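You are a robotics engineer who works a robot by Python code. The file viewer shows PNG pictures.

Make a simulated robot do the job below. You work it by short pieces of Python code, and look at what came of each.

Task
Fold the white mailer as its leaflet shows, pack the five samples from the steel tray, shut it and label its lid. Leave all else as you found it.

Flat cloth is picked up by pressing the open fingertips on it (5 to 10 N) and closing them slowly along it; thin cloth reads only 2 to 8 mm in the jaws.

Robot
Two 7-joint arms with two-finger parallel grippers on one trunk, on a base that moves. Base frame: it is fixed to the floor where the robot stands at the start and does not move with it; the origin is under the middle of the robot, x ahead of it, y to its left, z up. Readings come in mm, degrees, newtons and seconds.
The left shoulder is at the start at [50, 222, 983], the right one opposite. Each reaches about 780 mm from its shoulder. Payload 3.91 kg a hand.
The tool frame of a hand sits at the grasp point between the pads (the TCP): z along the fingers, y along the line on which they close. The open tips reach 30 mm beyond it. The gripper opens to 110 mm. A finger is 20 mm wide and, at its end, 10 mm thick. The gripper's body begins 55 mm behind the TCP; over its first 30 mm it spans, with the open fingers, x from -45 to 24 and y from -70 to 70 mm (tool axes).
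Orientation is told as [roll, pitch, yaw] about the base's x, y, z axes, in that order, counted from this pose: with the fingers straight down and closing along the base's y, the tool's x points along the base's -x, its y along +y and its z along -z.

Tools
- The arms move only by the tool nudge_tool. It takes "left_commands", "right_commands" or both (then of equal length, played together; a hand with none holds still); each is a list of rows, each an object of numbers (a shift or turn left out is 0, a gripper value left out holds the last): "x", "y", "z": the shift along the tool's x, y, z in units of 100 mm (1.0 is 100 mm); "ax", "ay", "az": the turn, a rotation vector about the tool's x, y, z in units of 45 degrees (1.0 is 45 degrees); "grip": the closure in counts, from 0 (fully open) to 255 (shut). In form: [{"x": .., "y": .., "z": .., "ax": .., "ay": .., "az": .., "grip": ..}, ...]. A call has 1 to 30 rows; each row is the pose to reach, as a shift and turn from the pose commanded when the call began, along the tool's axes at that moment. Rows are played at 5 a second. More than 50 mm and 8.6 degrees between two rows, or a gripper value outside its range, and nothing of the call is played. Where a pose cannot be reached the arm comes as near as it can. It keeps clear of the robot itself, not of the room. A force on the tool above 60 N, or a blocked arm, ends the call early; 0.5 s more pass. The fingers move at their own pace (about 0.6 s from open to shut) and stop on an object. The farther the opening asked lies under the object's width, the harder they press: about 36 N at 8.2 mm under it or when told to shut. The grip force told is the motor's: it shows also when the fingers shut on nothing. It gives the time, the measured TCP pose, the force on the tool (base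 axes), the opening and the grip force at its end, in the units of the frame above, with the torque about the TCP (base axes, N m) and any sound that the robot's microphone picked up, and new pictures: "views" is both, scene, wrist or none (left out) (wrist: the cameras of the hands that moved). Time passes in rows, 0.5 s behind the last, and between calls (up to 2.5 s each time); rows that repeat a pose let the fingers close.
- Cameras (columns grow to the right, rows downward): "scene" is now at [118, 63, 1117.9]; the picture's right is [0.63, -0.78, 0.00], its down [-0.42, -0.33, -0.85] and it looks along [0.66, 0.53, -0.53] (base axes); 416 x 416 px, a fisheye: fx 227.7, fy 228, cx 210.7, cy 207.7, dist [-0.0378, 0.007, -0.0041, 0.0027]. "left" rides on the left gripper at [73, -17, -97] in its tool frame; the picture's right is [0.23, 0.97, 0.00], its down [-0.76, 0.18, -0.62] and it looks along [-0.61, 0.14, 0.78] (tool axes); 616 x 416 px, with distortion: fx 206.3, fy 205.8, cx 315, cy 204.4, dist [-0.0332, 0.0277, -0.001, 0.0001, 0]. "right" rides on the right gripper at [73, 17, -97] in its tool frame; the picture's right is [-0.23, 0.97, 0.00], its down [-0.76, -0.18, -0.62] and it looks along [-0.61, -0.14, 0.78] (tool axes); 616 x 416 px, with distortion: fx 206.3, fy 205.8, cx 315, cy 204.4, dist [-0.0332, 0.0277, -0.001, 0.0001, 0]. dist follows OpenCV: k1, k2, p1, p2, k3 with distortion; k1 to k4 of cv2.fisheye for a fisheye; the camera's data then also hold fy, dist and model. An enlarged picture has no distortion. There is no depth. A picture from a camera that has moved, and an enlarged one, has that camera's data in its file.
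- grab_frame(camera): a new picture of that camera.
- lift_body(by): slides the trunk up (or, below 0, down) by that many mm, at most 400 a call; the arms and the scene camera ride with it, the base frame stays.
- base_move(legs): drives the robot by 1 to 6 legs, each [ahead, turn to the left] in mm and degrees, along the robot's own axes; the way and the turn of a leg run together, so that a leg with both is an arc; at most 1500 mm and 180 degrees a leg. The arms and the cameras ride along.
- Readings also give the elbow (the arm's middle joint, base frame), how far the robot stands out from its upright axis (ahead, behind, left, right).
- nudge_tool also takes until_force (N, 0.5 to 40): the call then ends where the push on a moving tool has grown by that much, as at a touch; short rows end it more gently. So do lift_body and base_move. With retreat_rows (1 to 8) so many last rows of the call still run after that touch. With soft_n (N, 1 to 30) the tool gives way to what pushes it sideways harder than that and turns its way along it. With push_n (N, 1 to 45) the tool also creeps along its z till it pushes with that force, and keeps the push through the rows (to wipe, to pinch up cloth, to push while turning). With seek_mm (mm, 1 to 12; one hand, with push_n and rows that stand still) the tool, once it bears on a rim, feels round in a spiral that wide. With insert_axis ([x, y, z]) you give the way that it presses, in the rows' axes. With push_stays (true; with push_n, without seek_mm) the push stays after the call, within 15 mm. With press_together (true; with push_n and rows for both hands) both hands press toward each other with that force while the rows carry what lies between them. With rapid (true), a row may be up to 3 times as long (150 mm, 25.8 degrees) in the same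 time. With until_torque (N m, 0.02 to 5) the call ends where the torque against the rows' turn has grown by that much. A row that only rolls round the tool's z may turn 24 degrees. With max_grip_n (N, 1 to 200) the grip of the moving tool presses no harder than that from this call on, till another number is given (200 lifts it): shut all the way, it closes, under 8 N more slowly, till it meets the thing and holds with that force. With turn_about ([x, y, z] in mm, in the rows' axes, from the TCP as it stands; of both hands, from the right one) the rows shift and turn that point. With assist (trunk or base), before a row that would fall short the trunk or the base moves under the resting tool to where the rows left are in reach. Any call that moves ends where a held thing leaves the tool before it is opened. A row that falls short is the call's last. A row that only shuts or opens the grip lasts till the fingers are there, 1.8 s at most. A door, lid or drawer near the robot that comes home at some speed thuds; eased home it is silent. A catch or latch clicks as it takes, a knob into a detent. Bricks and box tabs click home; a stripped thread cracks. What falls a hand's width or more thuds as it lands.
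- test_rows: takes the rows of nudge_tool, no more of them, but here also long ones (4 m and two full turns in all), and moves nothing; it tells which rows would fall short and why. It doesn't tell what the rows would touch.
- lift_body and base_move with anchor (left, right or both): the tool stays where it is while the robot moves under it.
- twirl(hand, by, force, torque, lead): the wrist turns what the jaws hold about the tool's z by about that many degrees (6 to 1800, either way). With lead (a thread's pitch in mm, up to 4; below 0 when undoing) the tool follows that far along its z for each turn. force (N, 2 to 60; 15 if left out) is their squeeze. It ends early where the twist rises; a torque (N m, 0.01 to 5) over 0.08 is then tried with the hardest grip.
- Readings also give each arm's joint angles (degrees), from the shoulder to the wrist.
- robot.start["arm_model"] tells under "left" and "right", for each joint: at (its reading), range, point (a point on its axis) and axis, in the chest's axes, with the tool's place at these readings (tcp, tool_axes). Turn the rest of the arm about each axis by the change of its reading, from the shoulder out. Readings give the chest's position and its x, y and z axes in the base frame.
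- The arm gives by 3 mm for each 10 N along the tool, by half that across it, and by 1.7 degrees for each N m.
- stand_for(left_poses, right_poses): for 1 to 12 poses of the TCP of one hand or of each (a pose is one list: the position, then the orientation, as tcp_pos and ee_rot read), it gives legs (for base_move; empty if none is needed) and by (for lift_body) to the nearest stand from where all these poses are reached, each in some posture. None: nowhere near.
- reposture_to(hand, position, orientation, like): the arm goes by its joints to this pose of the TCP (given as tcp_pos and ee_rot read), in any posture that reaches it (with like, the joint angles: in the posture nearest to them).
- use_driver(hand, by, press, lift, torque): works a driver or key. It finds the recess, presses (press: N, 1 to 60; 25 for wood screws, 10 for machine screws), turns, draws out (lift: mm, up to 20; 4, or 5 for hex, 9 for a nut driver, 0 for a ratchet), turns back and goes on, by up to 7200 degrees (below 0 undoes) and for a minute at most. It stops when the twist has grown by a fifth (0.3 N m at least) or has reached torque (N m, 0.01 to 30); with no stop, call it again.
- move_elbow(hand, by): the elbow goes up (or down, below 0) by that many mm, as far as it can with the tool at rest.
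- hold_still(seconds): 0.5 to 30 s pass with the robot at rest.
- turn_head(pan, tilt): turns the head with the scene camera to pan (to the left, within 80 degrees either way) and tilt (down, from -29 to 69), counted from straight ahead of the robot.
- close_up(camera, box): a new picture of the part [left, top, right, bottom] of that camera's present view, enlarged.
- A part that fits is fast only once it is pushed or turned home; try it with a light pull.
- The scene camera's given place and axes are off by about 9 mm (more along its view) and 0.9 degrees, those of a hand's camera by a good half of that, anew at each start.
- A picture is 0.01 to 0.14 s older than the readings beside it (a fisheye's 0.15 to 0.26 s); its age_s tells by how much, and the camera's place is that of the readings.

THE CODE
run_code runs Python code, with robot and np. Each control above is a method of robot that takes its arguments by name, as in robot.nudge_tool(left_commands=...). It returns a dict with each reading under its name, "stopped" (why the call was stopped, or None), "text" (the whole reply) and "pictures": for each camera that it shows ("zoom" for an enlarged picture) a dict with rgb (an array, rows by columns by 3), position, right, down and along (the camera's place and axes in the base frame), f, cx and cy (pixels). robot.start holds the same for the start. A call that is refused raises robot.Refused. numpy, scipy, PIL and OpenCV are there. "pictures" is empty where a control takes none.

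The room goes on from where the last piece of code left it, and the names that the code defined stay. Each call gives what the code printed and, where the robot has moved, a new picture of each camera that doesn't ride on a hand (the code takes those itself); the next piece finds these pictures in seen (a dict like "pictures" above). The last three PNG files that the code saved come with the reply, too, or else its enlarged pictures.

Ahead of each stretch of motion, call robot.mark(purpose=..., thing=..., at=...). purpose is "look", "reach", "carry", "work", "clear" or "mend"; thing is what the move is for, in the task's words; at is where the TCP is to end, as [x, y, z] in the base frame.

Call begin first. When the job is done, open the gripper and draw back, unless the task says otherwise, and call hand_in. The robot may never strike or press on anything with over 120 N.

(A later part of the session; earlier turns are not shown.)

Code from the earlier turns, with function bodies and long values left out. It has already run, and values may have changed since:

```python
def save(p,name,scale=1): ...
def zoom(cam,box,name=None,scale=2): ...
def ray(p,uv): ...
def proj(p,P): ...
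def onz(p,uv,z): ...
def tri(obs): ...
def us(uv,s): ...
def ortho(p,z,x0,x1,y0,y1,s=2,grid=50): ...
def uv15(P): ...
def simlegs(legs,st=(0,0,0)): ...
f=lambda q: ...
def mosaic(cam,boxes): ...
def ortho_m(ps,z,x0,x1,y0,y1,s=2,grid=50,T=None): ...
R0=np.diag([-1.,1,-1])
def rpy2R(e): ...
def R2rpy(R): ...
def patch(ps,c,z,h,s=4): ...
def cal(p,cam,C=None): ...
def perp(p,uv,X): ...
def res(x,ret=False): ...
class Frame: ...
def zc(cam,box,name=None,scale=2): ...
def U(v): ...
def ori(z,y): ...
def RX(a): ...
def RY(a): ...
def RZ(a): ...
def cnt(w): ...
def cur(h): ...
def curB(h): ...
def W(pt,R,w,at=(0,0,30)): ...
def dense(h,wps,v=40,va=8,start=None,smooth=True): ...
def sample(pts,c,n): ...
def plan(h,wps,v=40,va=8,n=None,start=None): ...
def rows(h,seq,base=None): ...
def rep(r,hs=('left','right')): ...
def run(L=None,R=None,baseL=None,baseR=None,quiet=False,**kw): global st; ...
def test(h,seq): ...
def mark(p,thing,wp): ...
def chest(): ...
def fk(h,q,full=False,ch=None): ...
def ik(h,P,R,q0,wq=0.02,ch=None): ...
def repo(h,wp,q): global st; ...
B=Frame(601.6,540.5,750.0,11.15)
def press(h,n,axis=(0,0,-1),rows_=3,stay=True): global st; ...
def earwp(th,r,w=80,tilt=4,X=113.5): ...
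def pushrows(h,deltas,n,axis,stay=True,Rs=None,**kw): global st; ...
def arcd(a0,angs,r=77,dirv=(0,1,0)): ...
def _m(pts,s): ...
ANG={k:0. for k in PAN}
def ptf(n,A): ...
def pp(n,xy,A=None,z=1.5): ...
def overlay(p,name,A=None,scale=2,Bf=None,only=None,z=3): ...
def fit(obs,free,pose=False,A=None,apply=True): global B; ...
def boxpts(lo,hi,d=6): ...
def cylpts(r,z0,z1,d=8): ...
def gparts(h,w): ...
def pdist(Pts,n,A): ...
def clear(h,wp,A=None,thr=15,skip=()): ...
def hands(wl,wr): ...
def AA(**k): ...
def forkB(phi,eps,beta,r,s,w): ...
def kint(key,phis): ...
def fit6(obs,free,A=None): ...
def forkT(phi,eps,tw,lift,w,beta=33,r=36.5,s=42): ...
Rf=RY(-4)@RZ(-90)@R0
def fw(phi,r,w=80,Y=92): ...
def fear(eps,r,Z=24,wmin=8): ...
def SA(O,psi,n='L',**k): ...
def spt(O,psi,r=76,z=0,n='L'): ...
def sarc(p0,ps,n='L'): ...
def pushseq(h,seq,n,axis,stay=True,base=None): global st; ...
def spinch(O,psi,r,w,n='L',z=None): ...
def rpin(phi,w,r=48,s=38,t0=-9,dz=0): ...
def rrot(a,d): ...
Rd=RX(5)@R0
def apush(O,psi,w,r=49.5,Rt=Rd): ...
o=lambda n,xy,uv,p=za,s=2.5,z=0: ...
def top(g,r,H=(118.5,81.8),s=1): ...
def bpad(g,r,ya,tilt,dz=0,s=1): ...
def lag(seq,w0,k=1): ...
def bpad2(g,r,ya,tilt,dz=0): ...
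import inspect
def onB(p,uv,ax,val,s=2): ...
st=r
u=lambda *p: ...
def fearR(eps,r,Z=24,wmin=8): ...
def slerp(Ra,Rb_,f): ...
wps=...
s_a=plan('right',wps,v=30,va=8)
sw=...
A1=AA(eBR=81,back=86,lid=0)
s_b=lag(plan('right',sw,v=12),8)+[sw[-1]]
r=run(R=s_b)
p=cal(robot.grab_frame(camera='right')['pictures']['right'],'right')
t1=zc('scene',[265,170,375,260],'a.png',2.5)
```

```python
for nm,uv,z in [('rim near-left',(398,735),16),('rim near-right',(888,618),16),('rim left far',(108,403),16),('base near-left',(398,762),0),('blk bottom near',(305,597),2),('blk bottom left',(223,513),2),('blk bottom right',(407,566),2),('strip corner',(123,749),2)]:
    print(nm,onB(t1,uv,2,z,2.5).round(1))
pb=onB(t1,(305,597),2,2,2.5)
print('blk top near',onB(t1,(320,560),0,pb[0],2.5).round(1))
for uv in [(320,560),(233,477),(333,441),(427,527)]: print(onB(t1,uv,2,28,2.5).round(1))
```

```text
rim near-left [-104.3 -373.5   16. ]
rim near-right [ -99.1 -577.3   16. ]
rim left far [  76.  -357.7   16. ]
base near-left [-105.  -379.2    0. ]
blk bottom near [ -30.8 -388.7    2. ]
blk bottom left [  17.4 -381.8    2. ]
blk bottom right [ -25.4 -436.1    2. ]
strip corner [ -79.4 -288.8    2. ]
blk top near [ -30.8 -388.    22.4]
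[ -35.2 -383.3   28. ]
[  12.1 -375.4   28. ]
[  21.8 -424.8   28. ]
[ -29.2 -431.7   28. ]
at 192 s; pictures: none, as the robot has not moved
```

```python
Rin=RX(40)@R0
def low(pt,w,Rt=Rin): return W(pt,Rt,w,(0,-w/2,30))
wps=[fearR(140,48,Z=31),fearR(110,48,Z=52),fearR(85,50,Z=90),W([-55,-175,118],slerp(Rf,Rin,.35),56),W([-20,-240,105],slerp(Rf,Rin,.75),60),low([0,-300,55],60),low([0,-298,16],60)]
s_a=plan('right',wps,v=26,va=8)
s_in=plan('right',[low([0,-288,12.5],60),low([0,-266,12],60)],v=12,start=s_a[-1])
def tiltP(p,b): o=np.array([0,128,0.]); return o+RX(-b)@(np.array(p,float)-o)
PL,RL=curB('left')
def Lt(b): return (tiltP(PL,b),RX(-b)@RL,0)
n=len(s_a); print(n,len(s_in))
ys=[(wp[0]+wp[1][:,2]*30).round(0) for wp in s_a]; print(ys)
q=np.array(st['right_joint angles'])
seq=s_a+s_in+[spinch(5,45,45,0,'R'),spinch(30,36,45,0,'R'),spinch(60,24,45,0,'R'),spinch(88,13,45,0,'R')]
for wp in seq[::3]+seq[-4:]:
    q,e=ik('right',wp[0],wp[1],q); print(q.round(0),round(e,1))
test('right',seq); test('left',[Lt(2.5),Lt(5)])
for wp in s_a[-6:]+s_in:
    G=np.concatenate([g@wp[1].T+wp[0] for g in gparts('right',wp[2]).values()]); m=G[:,1]<-355
    print(G[m,2].min().round(0) if m.any() else None,G[:,2].min().round(1))
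```

```text
18 3
[array([-68., -97.,  32.]), array([ -66., -116.,   48.]), array([ -66., -129.,   69.]), array([ -66., -140.,   89.]), array([ -63., -149.,   96.]), array([ -60., -157.,  102.]), array([ -58., -165.,  109.]), array([ -56., -173.,  116.]), array([ -50., -184.,  116.]), array([ -42., -197.,  113.]), array([ -35., -210.,  111.]), array([ -28., -223.,  108.]), array([ -22., -236.,  106.]), array([ -15., -248.,   98.]), array([  -9., -260.,   88.]), array([  -3., -272.,   78.]), array([   0., -276.,   60.]), array([   0., -275.,   35.])]
[  81.   27.  -91.  105. -103.   86.  -13.] 0.0
[ 86.  35. -87. 110. -97.  90. -18.] 0.0
[ 85.  47. -83. 116. -96.  82. -44.] 0.0
[ 81.  57. -79. 114. -90.  72. -79.] 0.0
[  74.   62.  -74.  102.  -77.   69. -120.] 0.0
[  67.   58.  -69.   84.  -65.   75. -160.] 0.0
[  63.   55.  -70.   79.  -65.   72. -168.] 0.0
[  64.   54.  -71.   83.  -67.   71. -163.] 0.0
[  94.   17.  -90.   82.  -92.  102. -117.] 0.0
[  64.   54.  -71.   83.  -66.   71. -163.] 0.0
[  76.   49.  -76.   91.  -80.   79. -143.] 0.0
[  87.   35.  -82.   91.  -89.   92. -126.] 0.0
[  93.   17.  -89.   82.  -93.  102. -118.] 0.0
right every row is in reach
left every row is in reach
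157.0 84.2
128.0 75.0
114.0 63.9
100.0 53.1
80.0 34.3
55.0 9.6
52.0 6.1
52.0 5.8
59.0 5.6
at 192 s; pictures: scene
```

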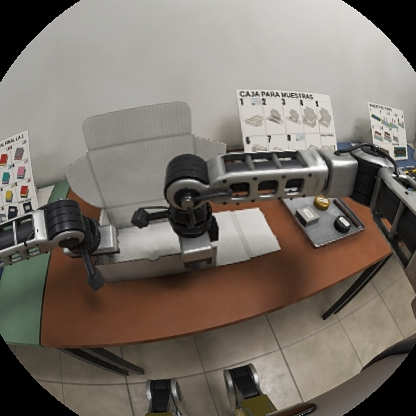

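```python
s_a=lag(s_a,10.5)
n=len(s_a); bs=np.interp(range(n),[9,15],[0,5])
mark('reach','right side wall of the mailer',s_a[-1])
r=run(R=s_a,L=[Lt(b_) for b_ in bs],baseL=(PL,RL))
p=cal(robot.grab_frame(camera='right')['pictures']['right'],'right'); save(p,'b.png',2)
s1=zc('scene',[80,170,330,320],'a.png',2.5)
```

```text
left tip [ -8.6 121.8  14.5] z [ 0.43 -0.07 -0.9 ] y [ 0.    1.   -0.07] F [ 0.4 -1.7  4. ] M [0.04 0.38 0.13] w 9.0 gf 36.1 q [70, 49, -87, 117, 49, -73, 75]
right tip [  -3.  -275.4   37.6] z [ 0.    0.65 -0.76] y [0.   0.76 0.65] F [-1.1 -0.7  0. ] M [ 0.01 -0.02 -0.01] w 59.9 gf 0.0 q [66, 57, -75, 79, -62, 72, -170]
stopped: None ['clock: 195.9', "left joints allow a turn about the tool's z of: [280.0, -160.0]", "right joints allow a turn about the tool's z of: [360.0, 0.0]", 'stops so far: 1, the hardest at 63 N']
at 196 s; pictures: scene, b.png, a.png
```

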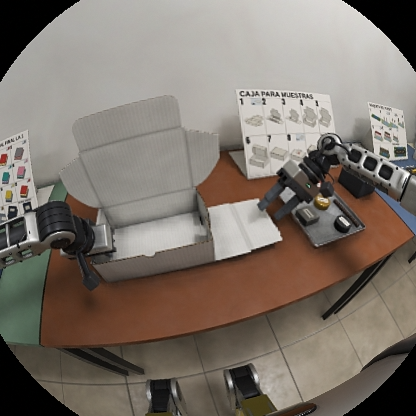

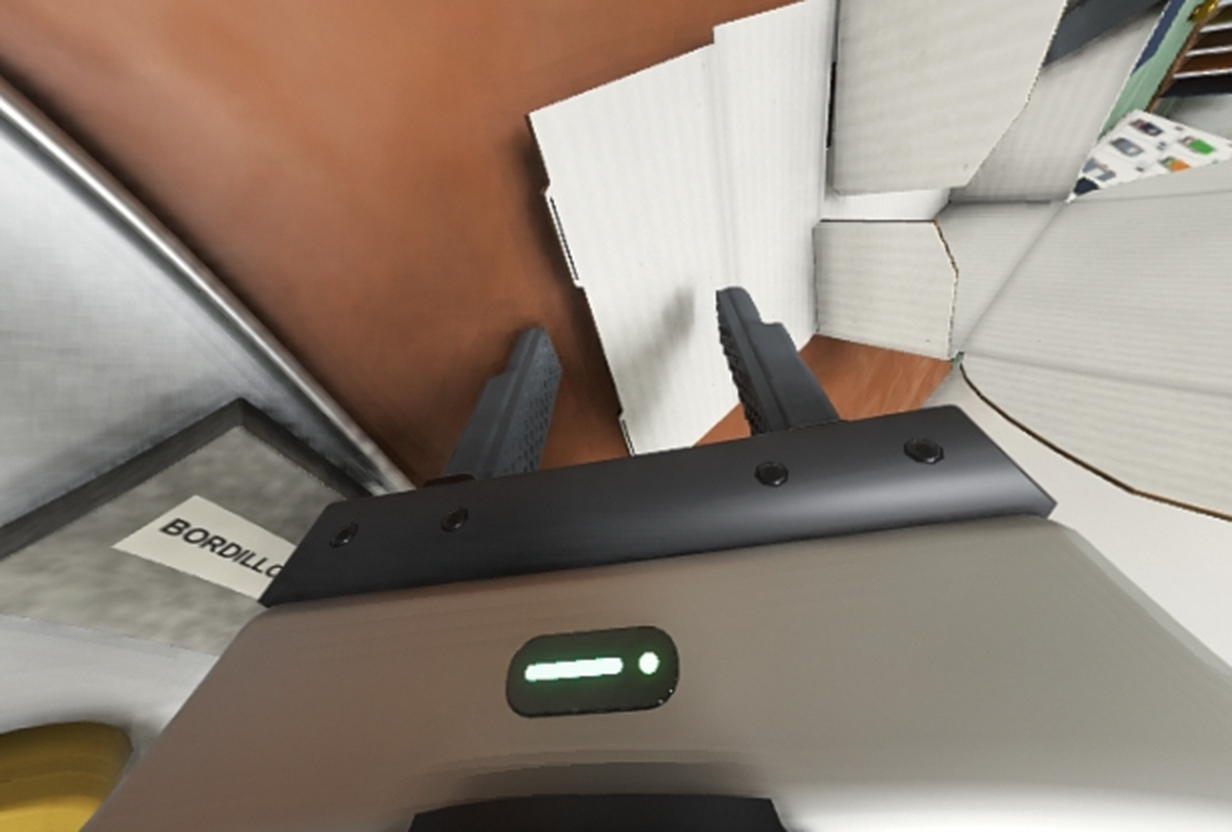

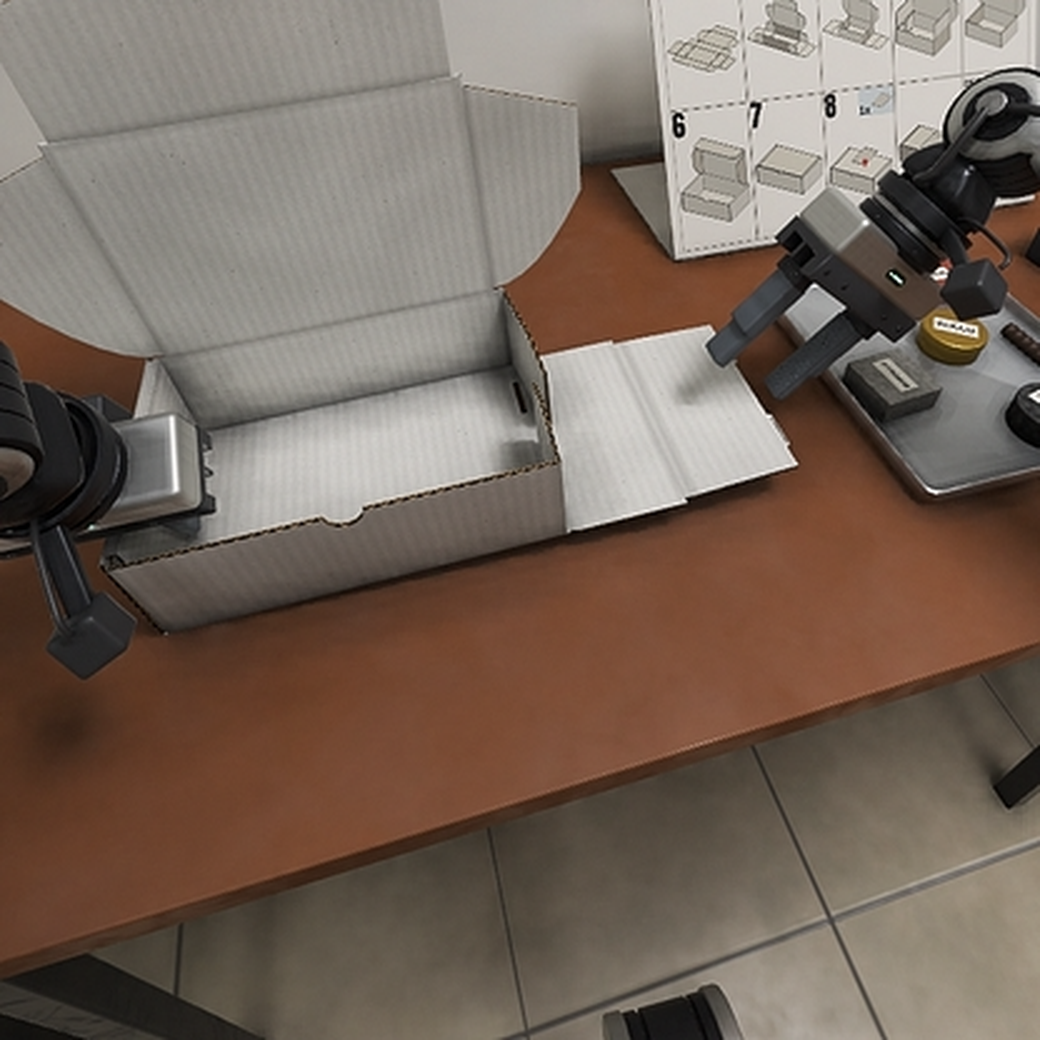

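```python
for nm,ua,ub in [('corner',(531,116),(797,465)),('outer corner',(714,28),(687,502)),('back ear corner',(962,356),(503,288))]:
    X,e=tri([(p,us(ua,2)),(s1,us(ub,2.5))]); print(nm,B.inv(X).round(1),e)
print(onB(s1,(712,325),1,-286,2.5).round(1))
P,R_=curB('right'); print('lower pad tip',(P+R_@[0,-30,30]).round(1),'upper',(P+R_@[0,30,30]).round(1))
```

```text
corner [ -72.7 -287.9   31.2] [0.2, 0.2]
outer corner [ -80.7 -206.6   24.9] [0.7, 0.7]
back ear corner [  78.9 -116.6   99.5] [0.0, 0.0]
[  73.7 -286.    36. ]
lower pad tip [  -3.1 -298.3   18.2] upper [  -2.9 -252.4   56.9]
at 196 s; pictures: none, as the robot has not moved
```

```python
s_in=plan('right',[low([0,-290,11.5],60),low([0,-271.5,10.3],60)],v=11)
mark('work','raise the right side wall of the mailer',spinch(5,45,50,0,'R'))
sR=list(s_in); bL=[5]*len(s_in)
for f,w in zip(np.linspace(0,1,9)[1:],[60,60,58,52,44,34,22,12]):
    b_=5*(1-f); e=spt(5*f,45*f,76,0,'R'); e=tiltP(e,b_*0.85)+[0,-1.5*(1-f),0]
    sR.append(low(e+25.5*Rin[:,2],w)); bL.append(b_)
end=spinch(5,45,50.5,0,'R'); sR+= [(end[0],end[1],6),end,end]; bL+=[0]*3
sR=lag(sR,60); bL+=[0]
for wp in sR: print((wp[0]+wp[1]@[0,-wp[2]/2,30]).round(1),wp[2])
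r=run(R=sR,L=[Lt(b_) for b_ in bL],baseL=Lt(5)[:2])
p=cal(robot.grab_frame(camera='right')['pictures']['right'],'right'); overlay(p,'b.png',SA(5,45,'R',eFR=88),2)
s1=zc('scene',[80,170,330,320],'a.png',2.5)
```

```text
[  -0.4 -290.9   12.3] 60
[   0.  -281.4   10.9] 60.0
[   0.  -271.5   10.3] 60.0
[   0.  -270.1   16.9] 60.0
[   0.  -268.5   22.4] 60.0
[   0.  -266.9   27.2] 60.0
[   0.  -265.2   31. ] 58.0
[   0.  -262.1   35.1] 52.0
[   0.  -258.3   38.8] 44.0
[   0.  -253.9   42. ] 34.0
[   0.  -247.4   46. ] 22.0
[   0.  -247.    46.3] 12.0
[   0.  -244.7   48.2] 6
[   0.  -242.4   50.2] 0.0
[   0.  -242.4   50.2] 0.0
left tip [ -7.7 121.3  13.6] z [ 0.43  0.01 -0.9 ] y [0.   1.   0.01] F [0.1 2.5 6.3] M [-0.12  0.44  0.  ] w 8.9 gf 35.9 q [71, 46, -88, 116, 48, -79, 76]
right tip [   1.9 -241.6   47.2] z [-0.    0.65 -0.76] y [-0.    0.76  0.65] F [-1.   1.   0.4] M [ 0.16  0.03 -0.01] w 7.6 gf 5.2 q [67, 54, -74, 82, -64, 70, -164]
stopped: None ['clock: 204.0', "left joints allow a turn about the tool's z of: [280.0, -160.0]", "right joints allow a turn about the tool's z of: [360.0, -10.0]", 'stops so far: 1, the hardest at 63 N']
at 204 s; pictures: scene, b.png, a.png
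```

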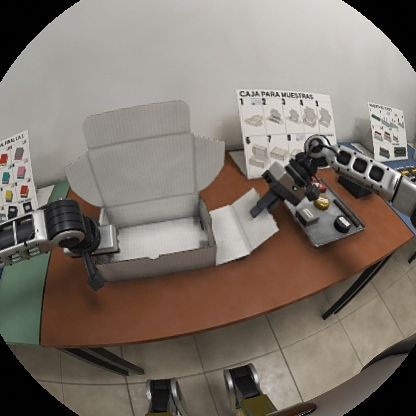

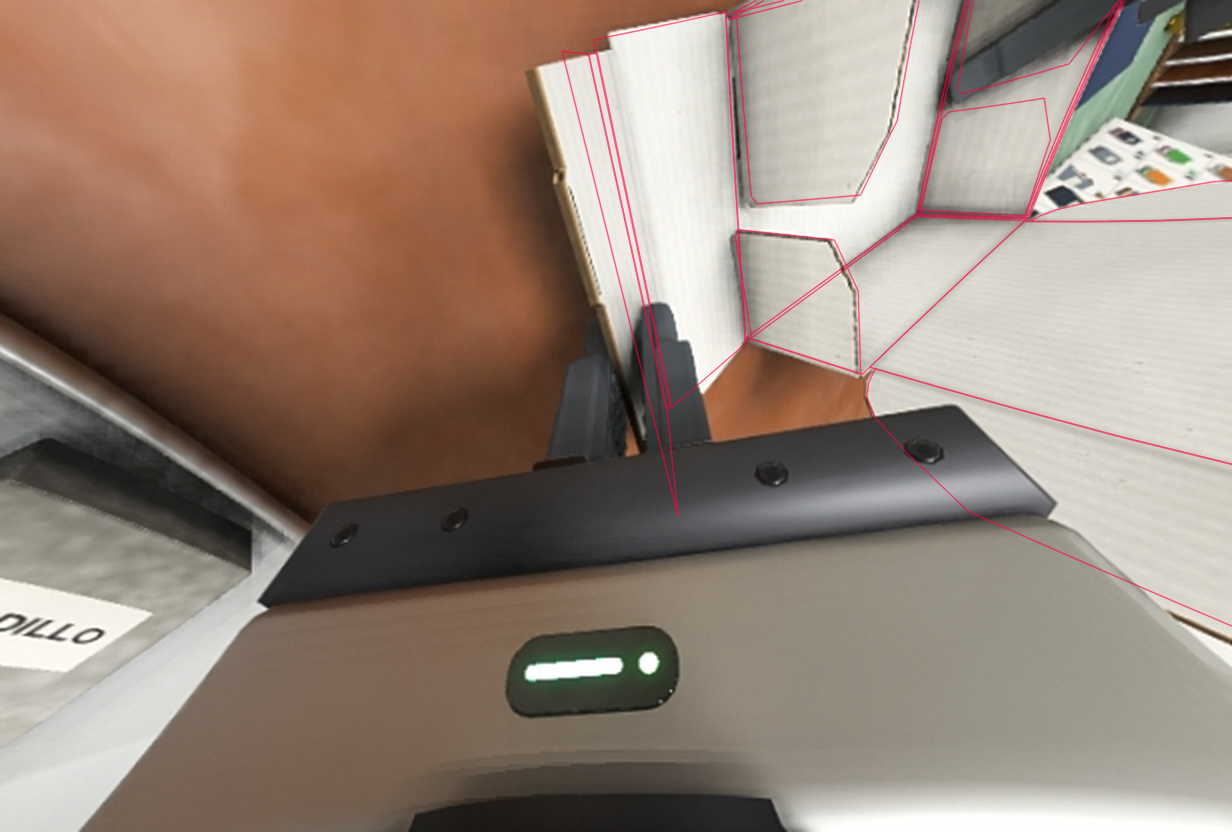

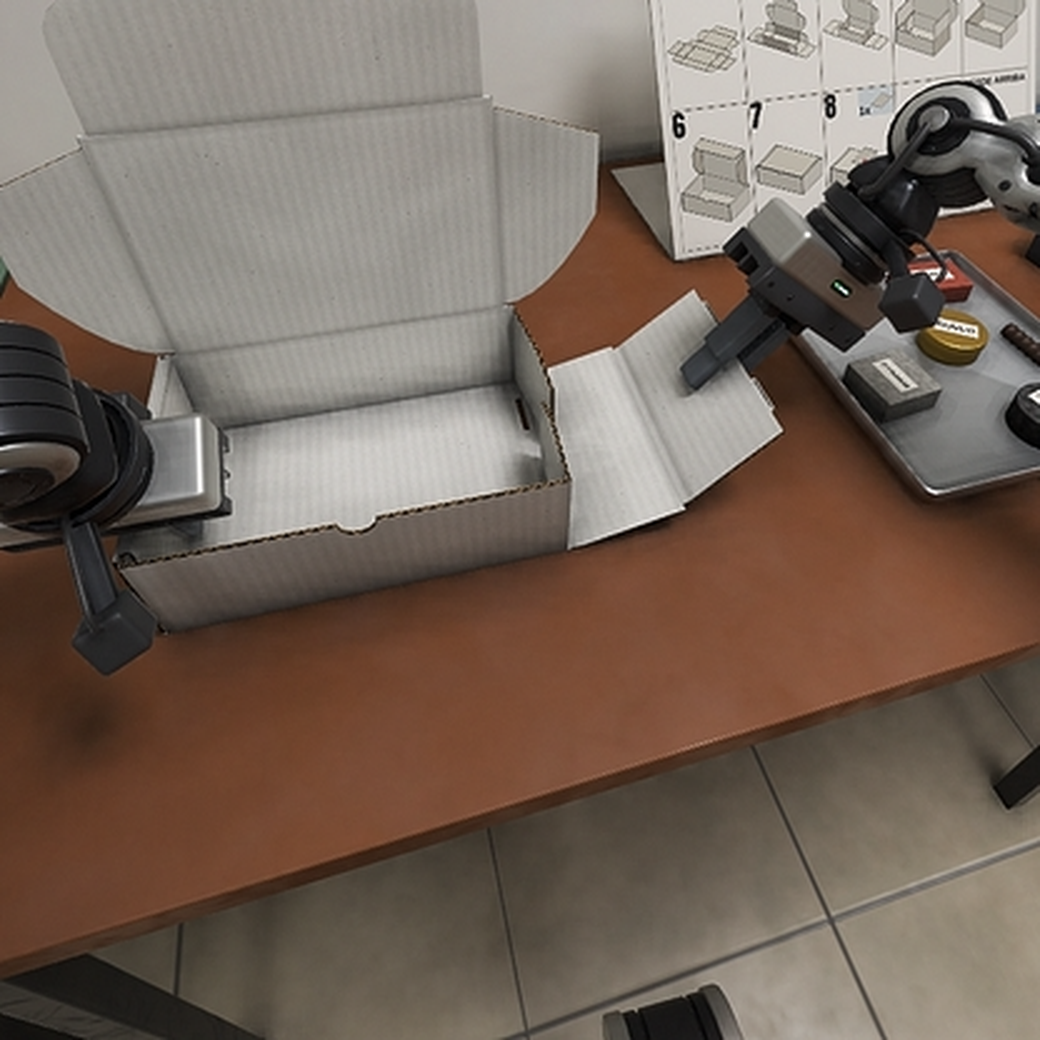

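```python
g=robot.grab_frame(camera='right'); print(g['text'][:1500])
p=cal(g['pictures']['right'],'right'); overlay(p,'b.png',SA(5,45,'R',eFR=88),2)
print(r['text'])
```

```text
taken
clock: 204.0
left_tcp_pos: [577.8, 654.8, 790.7]
left_ee_rot: [0.7, -25.4, 13.7]
left_contact_force: [-0.5, 2.5, 6.3]
left_mean force: [-0.2, 1.74, 7.4]
left_moment: [-0.23, 0.4, 0.0]
left_gripper_width: 8.9
left_grip_force: 35.9
left_joint angles: [70.8, 45.6, -88.3, 116.0, 47.8, -78.6, 75.8]
left_elbow: [333.3, 869.5, 992.1]
right_tcp_pos: [693.5, 290.0, 820.1]
right_ee_rot: [40.3, 0.0, 14.3]
right_contact_force: [-1.2, 0.7, 0.4]
right_mean force: [-1.05, 1.27, 0.02]
right_moment: [0.15, 0.07, -0.01]
right_gripper_width: 7.6
right_grip_force: 5.2
right_joint angles: [66.8, 54.3, -74.3, 81.9, -64.1, 70.3, -164.2]
right_elbow: [488.9, 7.6, 996.1]
left joints allow a turn about the tool's z of: [280.0, -160.0]
right joints allow a turn about the tool's z of: [360.0, -10.0]
trunk travel left (down, up): [-309.0, 174.0]
robot x, y, heading: [172.3, 398.2, 12.3]
stands out: [535.0, 293.0, 480.0, 518.0]
chest position: [170.5, 399.5, 1066.1]
chest axes: [[0.9762, 0.2169, 0.0005], [-0.2169, 0.9762, 0.0], [-0.0005, -0.0001, 1.0]]
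head pan, tilt: [-12.0, 41.9]
stops so far: 1, the hardest at 63 N
at 204 s; pictures: b.png
```

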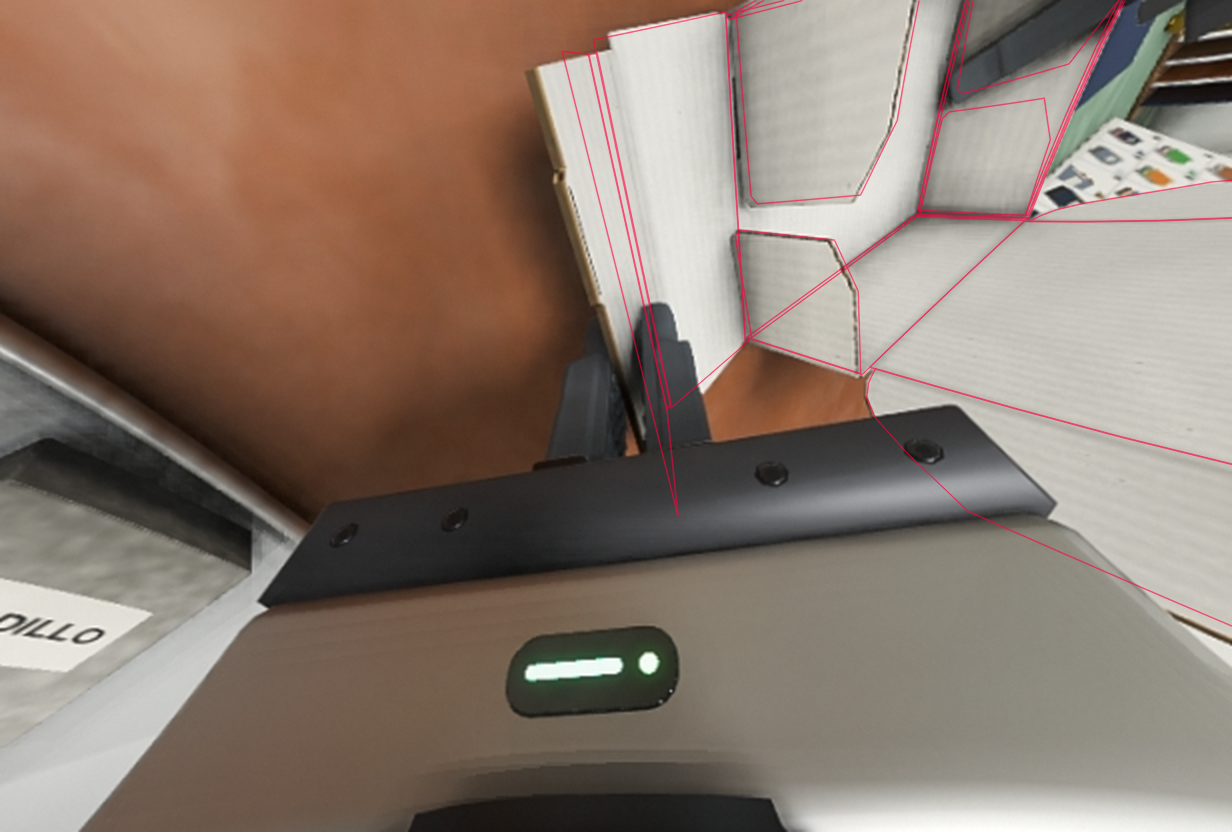

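```python
r=robot.nudge_tool(right_commands=[dict(grip=255)]*2,max_grip_n=200); st=r; rep(r)
p=cal(robot.grab_frame(camera='right')['pictures']['right'],'right'); save(p,'b.png',2)
s1=zc('scene',[190,180,300,290],'a.png',2.5)
```

```text
left tip [ -7.7 121.3  13.6] z [ 0.43  0.01 -0.9 ] y [0.   1.   0.01] F [-0.1  1.1  7.2] M [-0.16  0.46  0.05] w 8.9 gf 36.4 q [71, 46, -88, 116, 48, -79, 76]
right tip [   1.9 -241.7   47.2] z [-0.    0.65 -0.76] y [-0.    0.76  0.65] F [ 0.   0.8 -1.4] M [0.17 0.03 0.05] w 7.6 gf 5.5 q [67, 54, -74, 82, -64, 70, -164]
stopped: None ['clock: 204.5', "right joints allow a turn about the tool's z of: [360.0, -10.0]", 'stops so far: 1, the hardest at 63 N']
at 205 s; pictures: scene, b.png, a.png
```

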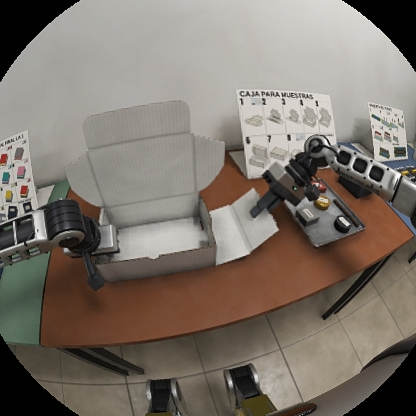

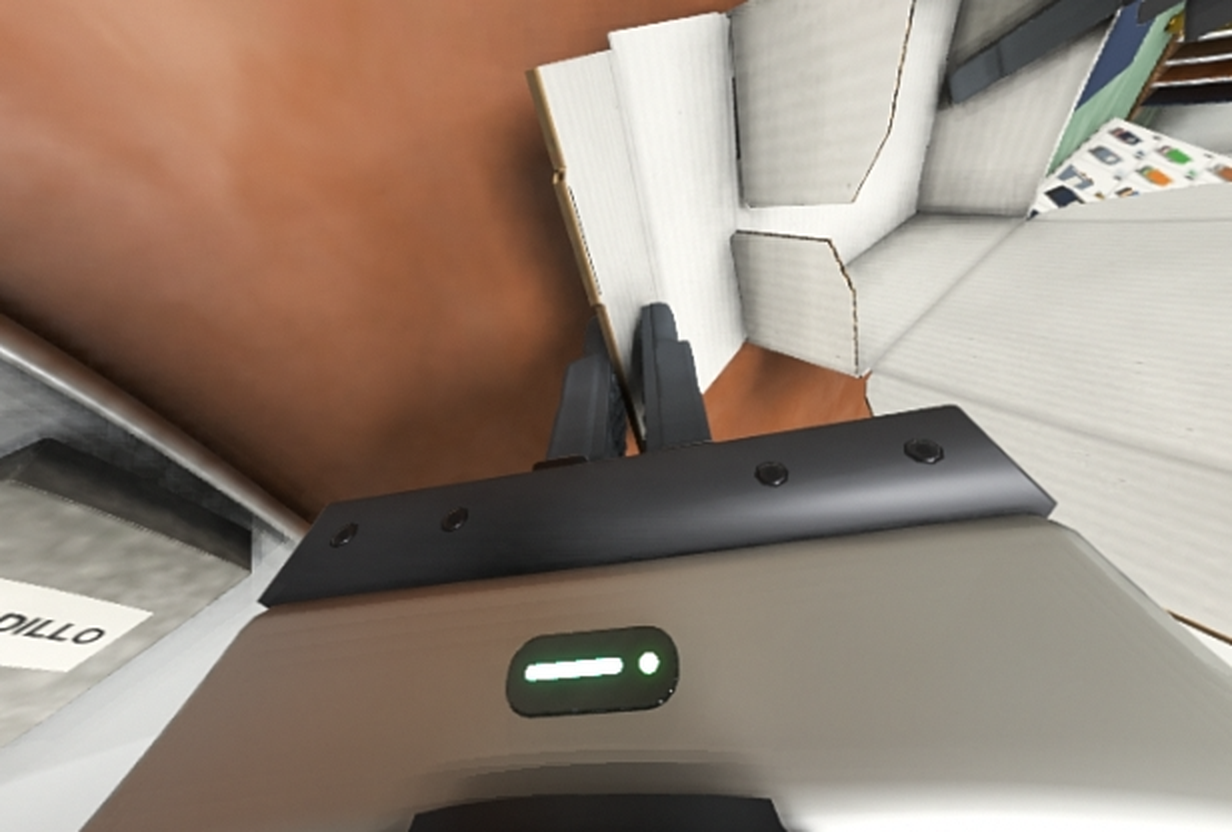

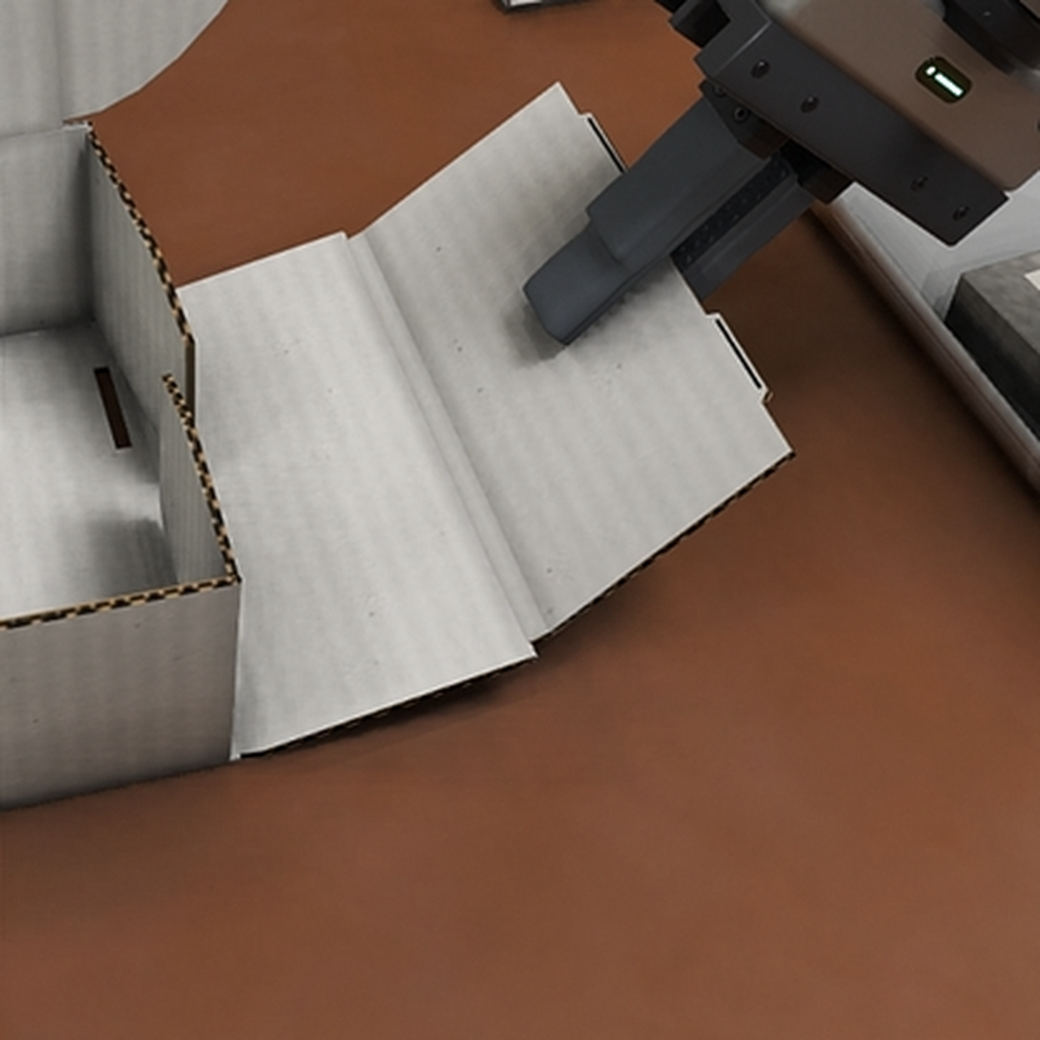

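```python
u=lambda *p: us(p,2.5); u2=lambda *p: us(p,2)
ANG.update(outR=10,brR=15,inR=15,eFR=88)
fit([(p,'outR',(-82.5,-204),3,u2(608,33)),(s1,'outR',(-82.5,-204),3,u(536,655)),(s1,'outR',(82.5,-204),3,u(345,233)),(p,'inR',(-76,-287),3,u2(537,68)),(s1,'inR',(-76,-287),3,u(791,451)),(s1,'inR',(76,-287),3,u(557,82)),
 (s1,'front',(-159,-123),1.5,u(236,579)),(s1,'front',(-82.5,-123),0,u(233,758)),(s1,'eFR',(-153.5,-175.5),1.5,u(190,420)),(p,'eBR',(84.5,-196),0,u2(733,234)),(p,'eFR',(-84.5,-196),0,u2(742,203))],['outR','brR','inR','front','eFR','eBR'],pose=True,apply=False)
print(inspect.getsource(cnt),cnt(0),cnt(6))
```

```text
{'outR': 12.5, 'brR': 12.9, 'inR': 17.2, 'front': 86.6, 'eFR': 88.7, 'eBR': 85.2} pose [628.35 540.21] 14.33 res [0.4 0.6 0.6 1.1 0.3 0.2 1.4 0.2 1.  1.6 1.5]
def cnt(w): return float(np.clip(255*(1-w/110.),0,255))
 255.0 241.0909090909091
at 205 s; pictures: none, as the robot has not moved
```

```python
B=Frame(628.2,540.8,750,14.3); ANG.update(outR=12.5,brR=13,inR=17,front=86,eFR=88.7,eBR=85)
Mm=np.diag([1.,-1,1])
def mir(wp): return (Mm@wp[0],Mm@wp[1]@Mm,wp[2])
P,R_=curB('right'); print((P+R_[:,2]*30).round(1),spinch(8,42,42,0,'R')[0]+Rin[:,2]*30)
wps=[spinch(O,tot-O,42,0,'R') for O,tot in [(12,52),(22,58),(35,66),(50,76),(65,86),(78,95),(87,101)]]
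sA=plan('right',wps,v=13,va=6)
mark('work','raise the right side wall of the mailer',sA[-1])
r=run(R=sA); rep(r,['left'])
p=cal(robot.grab_frame(camera='right')['pictures']['right'],'right'); overlay(p,'b.png',SA(87,14,'R'),2)
s1=zc('scene',[160,170,270,280],'a.png',2.5)
```

```text
[   1.3 -239.9   47.2] [   0.   -236.37   47.85]
right tip [  -0.2 -121.5  127.4] z [-0.   -0.2  -0.98] y [ 0.    0.98 -0.2 ] F [ 0.6 -0.6 -0.9] M [-0.01 -0.04 -0.04] w 2.0 gf 29.4 q [94, 17, -92, 82, -91, 101, -117]
stopped: None ['clock: 207.8', "right joints allow a turn about the tool's z of: [290.0, -50.0]", 'stops so far: 1, the hardest at 63 N']
left tip [ -9.2 121.8  13.8] z [ 0.43  0.   -0.9 ] y [0.01 1.   0.01] F [-1.1 -0.1  8. ] M [-0.23  0.47 -0.05] w 8.9 gf 36.0 q [70, 46, -89, 116, 47, -78, 76]
stopped: None ['clock: 207.8', "right joints allow a turn about the tool's z of: [290.0, -50.0]", 'stops so far: 1, the hardest at 63 N']
at 208 s; pictures: scene, b.png, a.png
```

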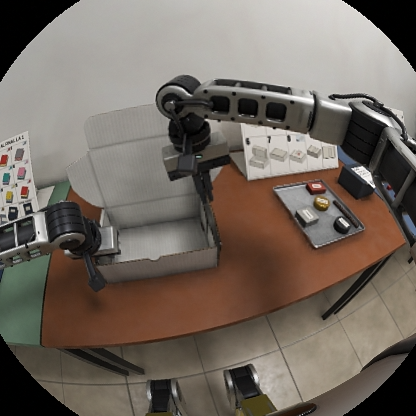

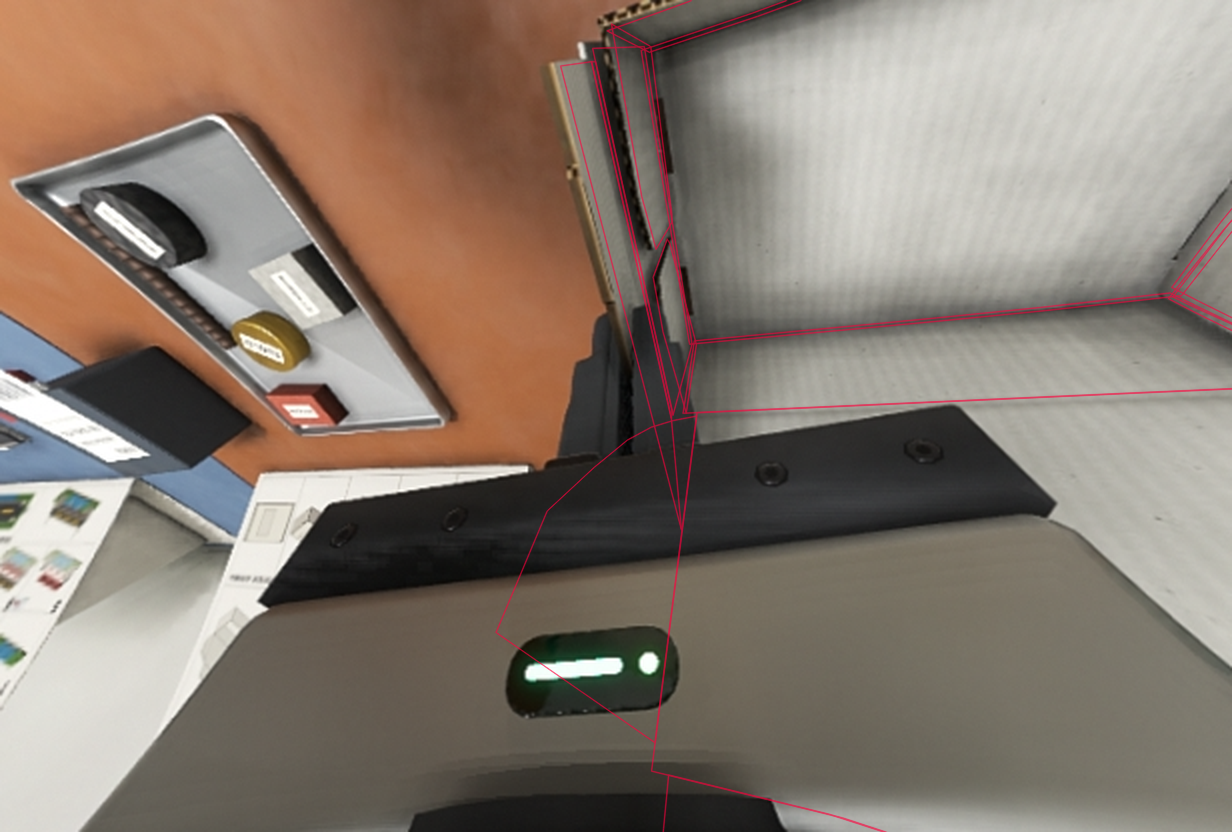

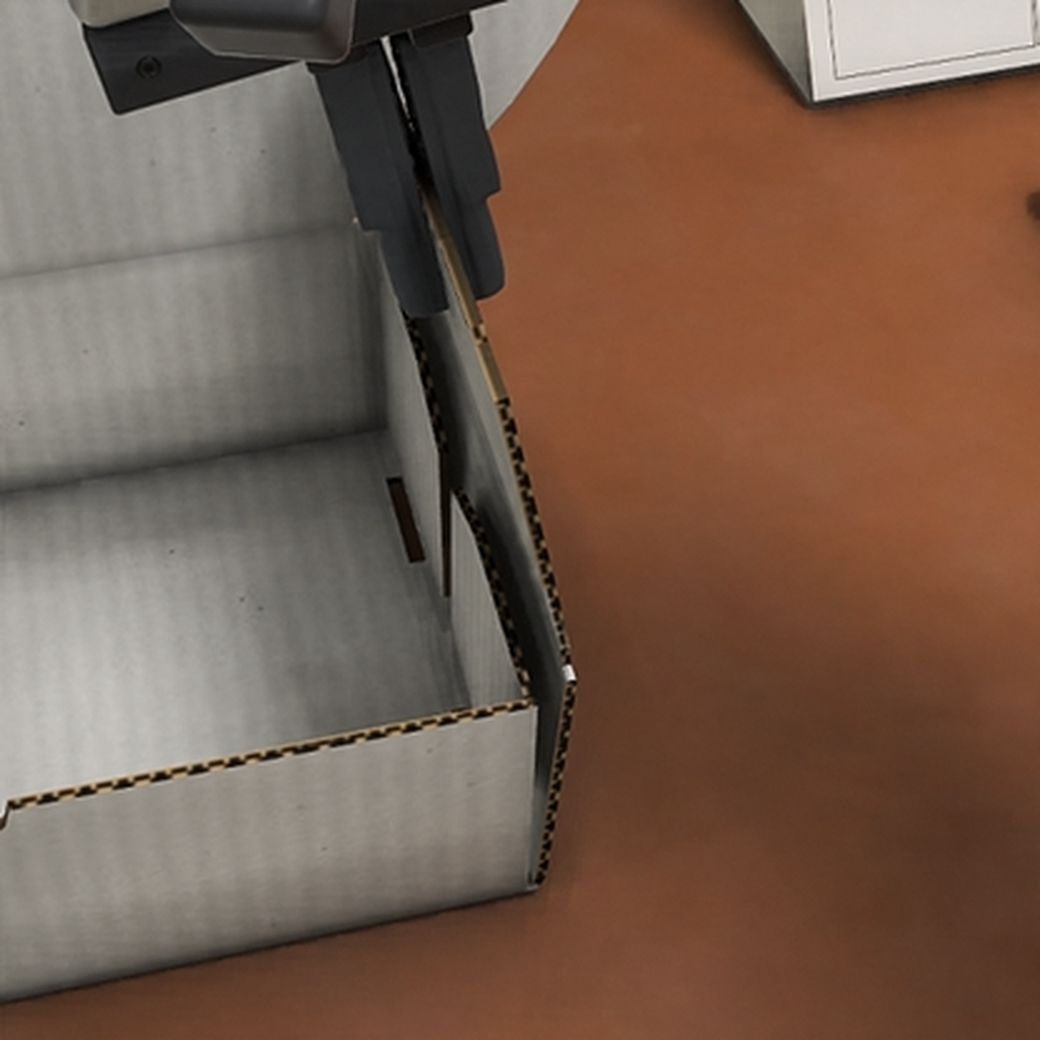

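```python
ptray1=p
wB=[apush(89.5,ps,w,42,Rt) for ps,w,Rt in [(18,14,RX(10)@R0),(28,30,RX(8)@R0),(42,42,Rd),(56,44,Rd),(70,44,Rd),(84,44,Rd),(97,44,Rd)]]
c0=spt(89.5,97,42,0); print(c0)
wC=[W(c0,Rd,24,(0,12,30)),W(c0,RX(7)@R0,4,(0,2,30)),W(c0+[0,0,0.5],RX(13)@R0,4,(0,2,30)),W(c0+[0,0,1],RX(18)@R0,4,(0,2,30))]
pin=wC[-1][0]+wC[-1][1]@[0,-2,30]; print(pin)
wO=[W(pin+[0,0,dz],RX(18)@R0,w,(0,-w/2,30)) for w,dz in [(18,0),(34,0),(50,0),(64,-0.5),(77,-1),(77,-1)]]
sB=plan('right',[mir(w_) for w_ in wB],v=11,va=6)
seq=lag(sB+[mir(w_) for w_ in wC+wO],2)
for wp in seq: print((wp[0]+wp[1]@[0,wp[2]/2,30]).round(0),(wp[0]+wp[1]@[0,-wp[2]/2,30]).round(0),round(wp[2]))
test('right',seq)
```

```text
[ 0.   80.07 80.42]
[ 0.   76.27 80.18]
[  -0. -109.  125.] [  -0. -111.  126.] 2
[  0. -93. 122.] [   0. -105.  124.] 12
[  0. -76. 118.] [  0. -99. 121.] 24
[  0. -60. 114.] [  0. -93. 117.] 34
[  0. -48. 107.] [  0. -89. 110.] 42
[  0. -41.  98.] [  0. -85. 101.] 44
[  0. -37.  87.] [  0. -81.  91.] 44
[  0. -36.  77.] [  0. -80.  80.] 44
[  0. -46.  77.] [  0. -90.  81.] 44
[  0. -66.  79.] [  0. -90.  82.] 24
[  0. -76.  80.] [  0. -80.  81.] 4
[  0. -76.  80.] [  0. -80.  81.] 4
[  0. -83.  82.] [  0. -87.  84.] 4
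[  0. -84.  83.] [   0. -101.   88.] 18
[  0. -84.  83.] [   0. -116.   93.] 34
[  0. -83.  82.] [   0. -130.   97.] 50
[  0. -82.  81.] [   0. -143.  101.] 64
[  0. -76.  79.] [   0. -150.  103.] 77
[  0. -76.  79.] [   0. -150.  103.] 77
right every row is in reach
at 208 s; pictures: scene
```

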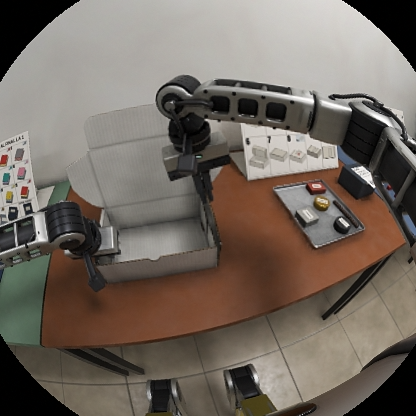

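```python
wC=[W(c0,Rd,w,(0,w/2,30)) for w in (33,22)]+[W(c0,RX(6)@R0,12,(0,6,30)),W(c0,RX(8)@R0,4,(0,2,30)),W(c0+[0,0,0.3],RX(13)@R0,4,(0,2,30)),W(c0+[0,-0.5,0.5],RX(18)@R0,4,(0,2,30))]
pin=wC[-1][0]+wC[-1][1]@[0,-2,30]
wO=[W(pin+[0,-0.4*i,-0.2*i],RX(18)@R0,w,(0,-w/2,30)) for i,w in enumerate([14,25,36,47,58,69,80])]
seq=lag(sB+[mir(w_) for w_ in wC+wO],2)
mark('work','roll the right inner wall in',seq[-1])
r=run(R=seq); rep(r,['left'])
p=cal(robot.grab_frame(camera='right')['pictures']['right'],'right'); overlay(p,'b.png',SA(89,97,'R'),2)
s1=zc('scene',[160,180,260,280],'a.png',2.5)
```

```text
right tip [   1.5 -112.4   91.9] z [ 0.   -0.3  -0.95] y [-0.    0.95 -0.3 ] F [0.9 0.1 0.4] M [-0.04  0.01 -0.02] w 80.3 gf 0.3 q [92, 11, -96, 78, -95, 101, -116]
stopped: None ['clock: 212.4', "right joints allow a turn about the tool's z of: [290.0, -50.0]", 'stops so far: 1, the hardest at 63 N']
left tip [ -9.3 121.9  13.7] z [ 0.43  0.   -0.9 ] y [0.01 1.   0.01] F [-0.  -1.7  6.1] M [-0.17  0.49  0.02] w 8.9 gf 36.2 q [70, 46, -89, 116, 47, -78, 76]
stopped: None ['clock: 212.4', "right joints allow a turn about the tool's z of: [290.0, -50.0]", 'stops so far: 1, the hardest at 63 N']
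at 212 s; pictures: scene, b.png, a.png
```

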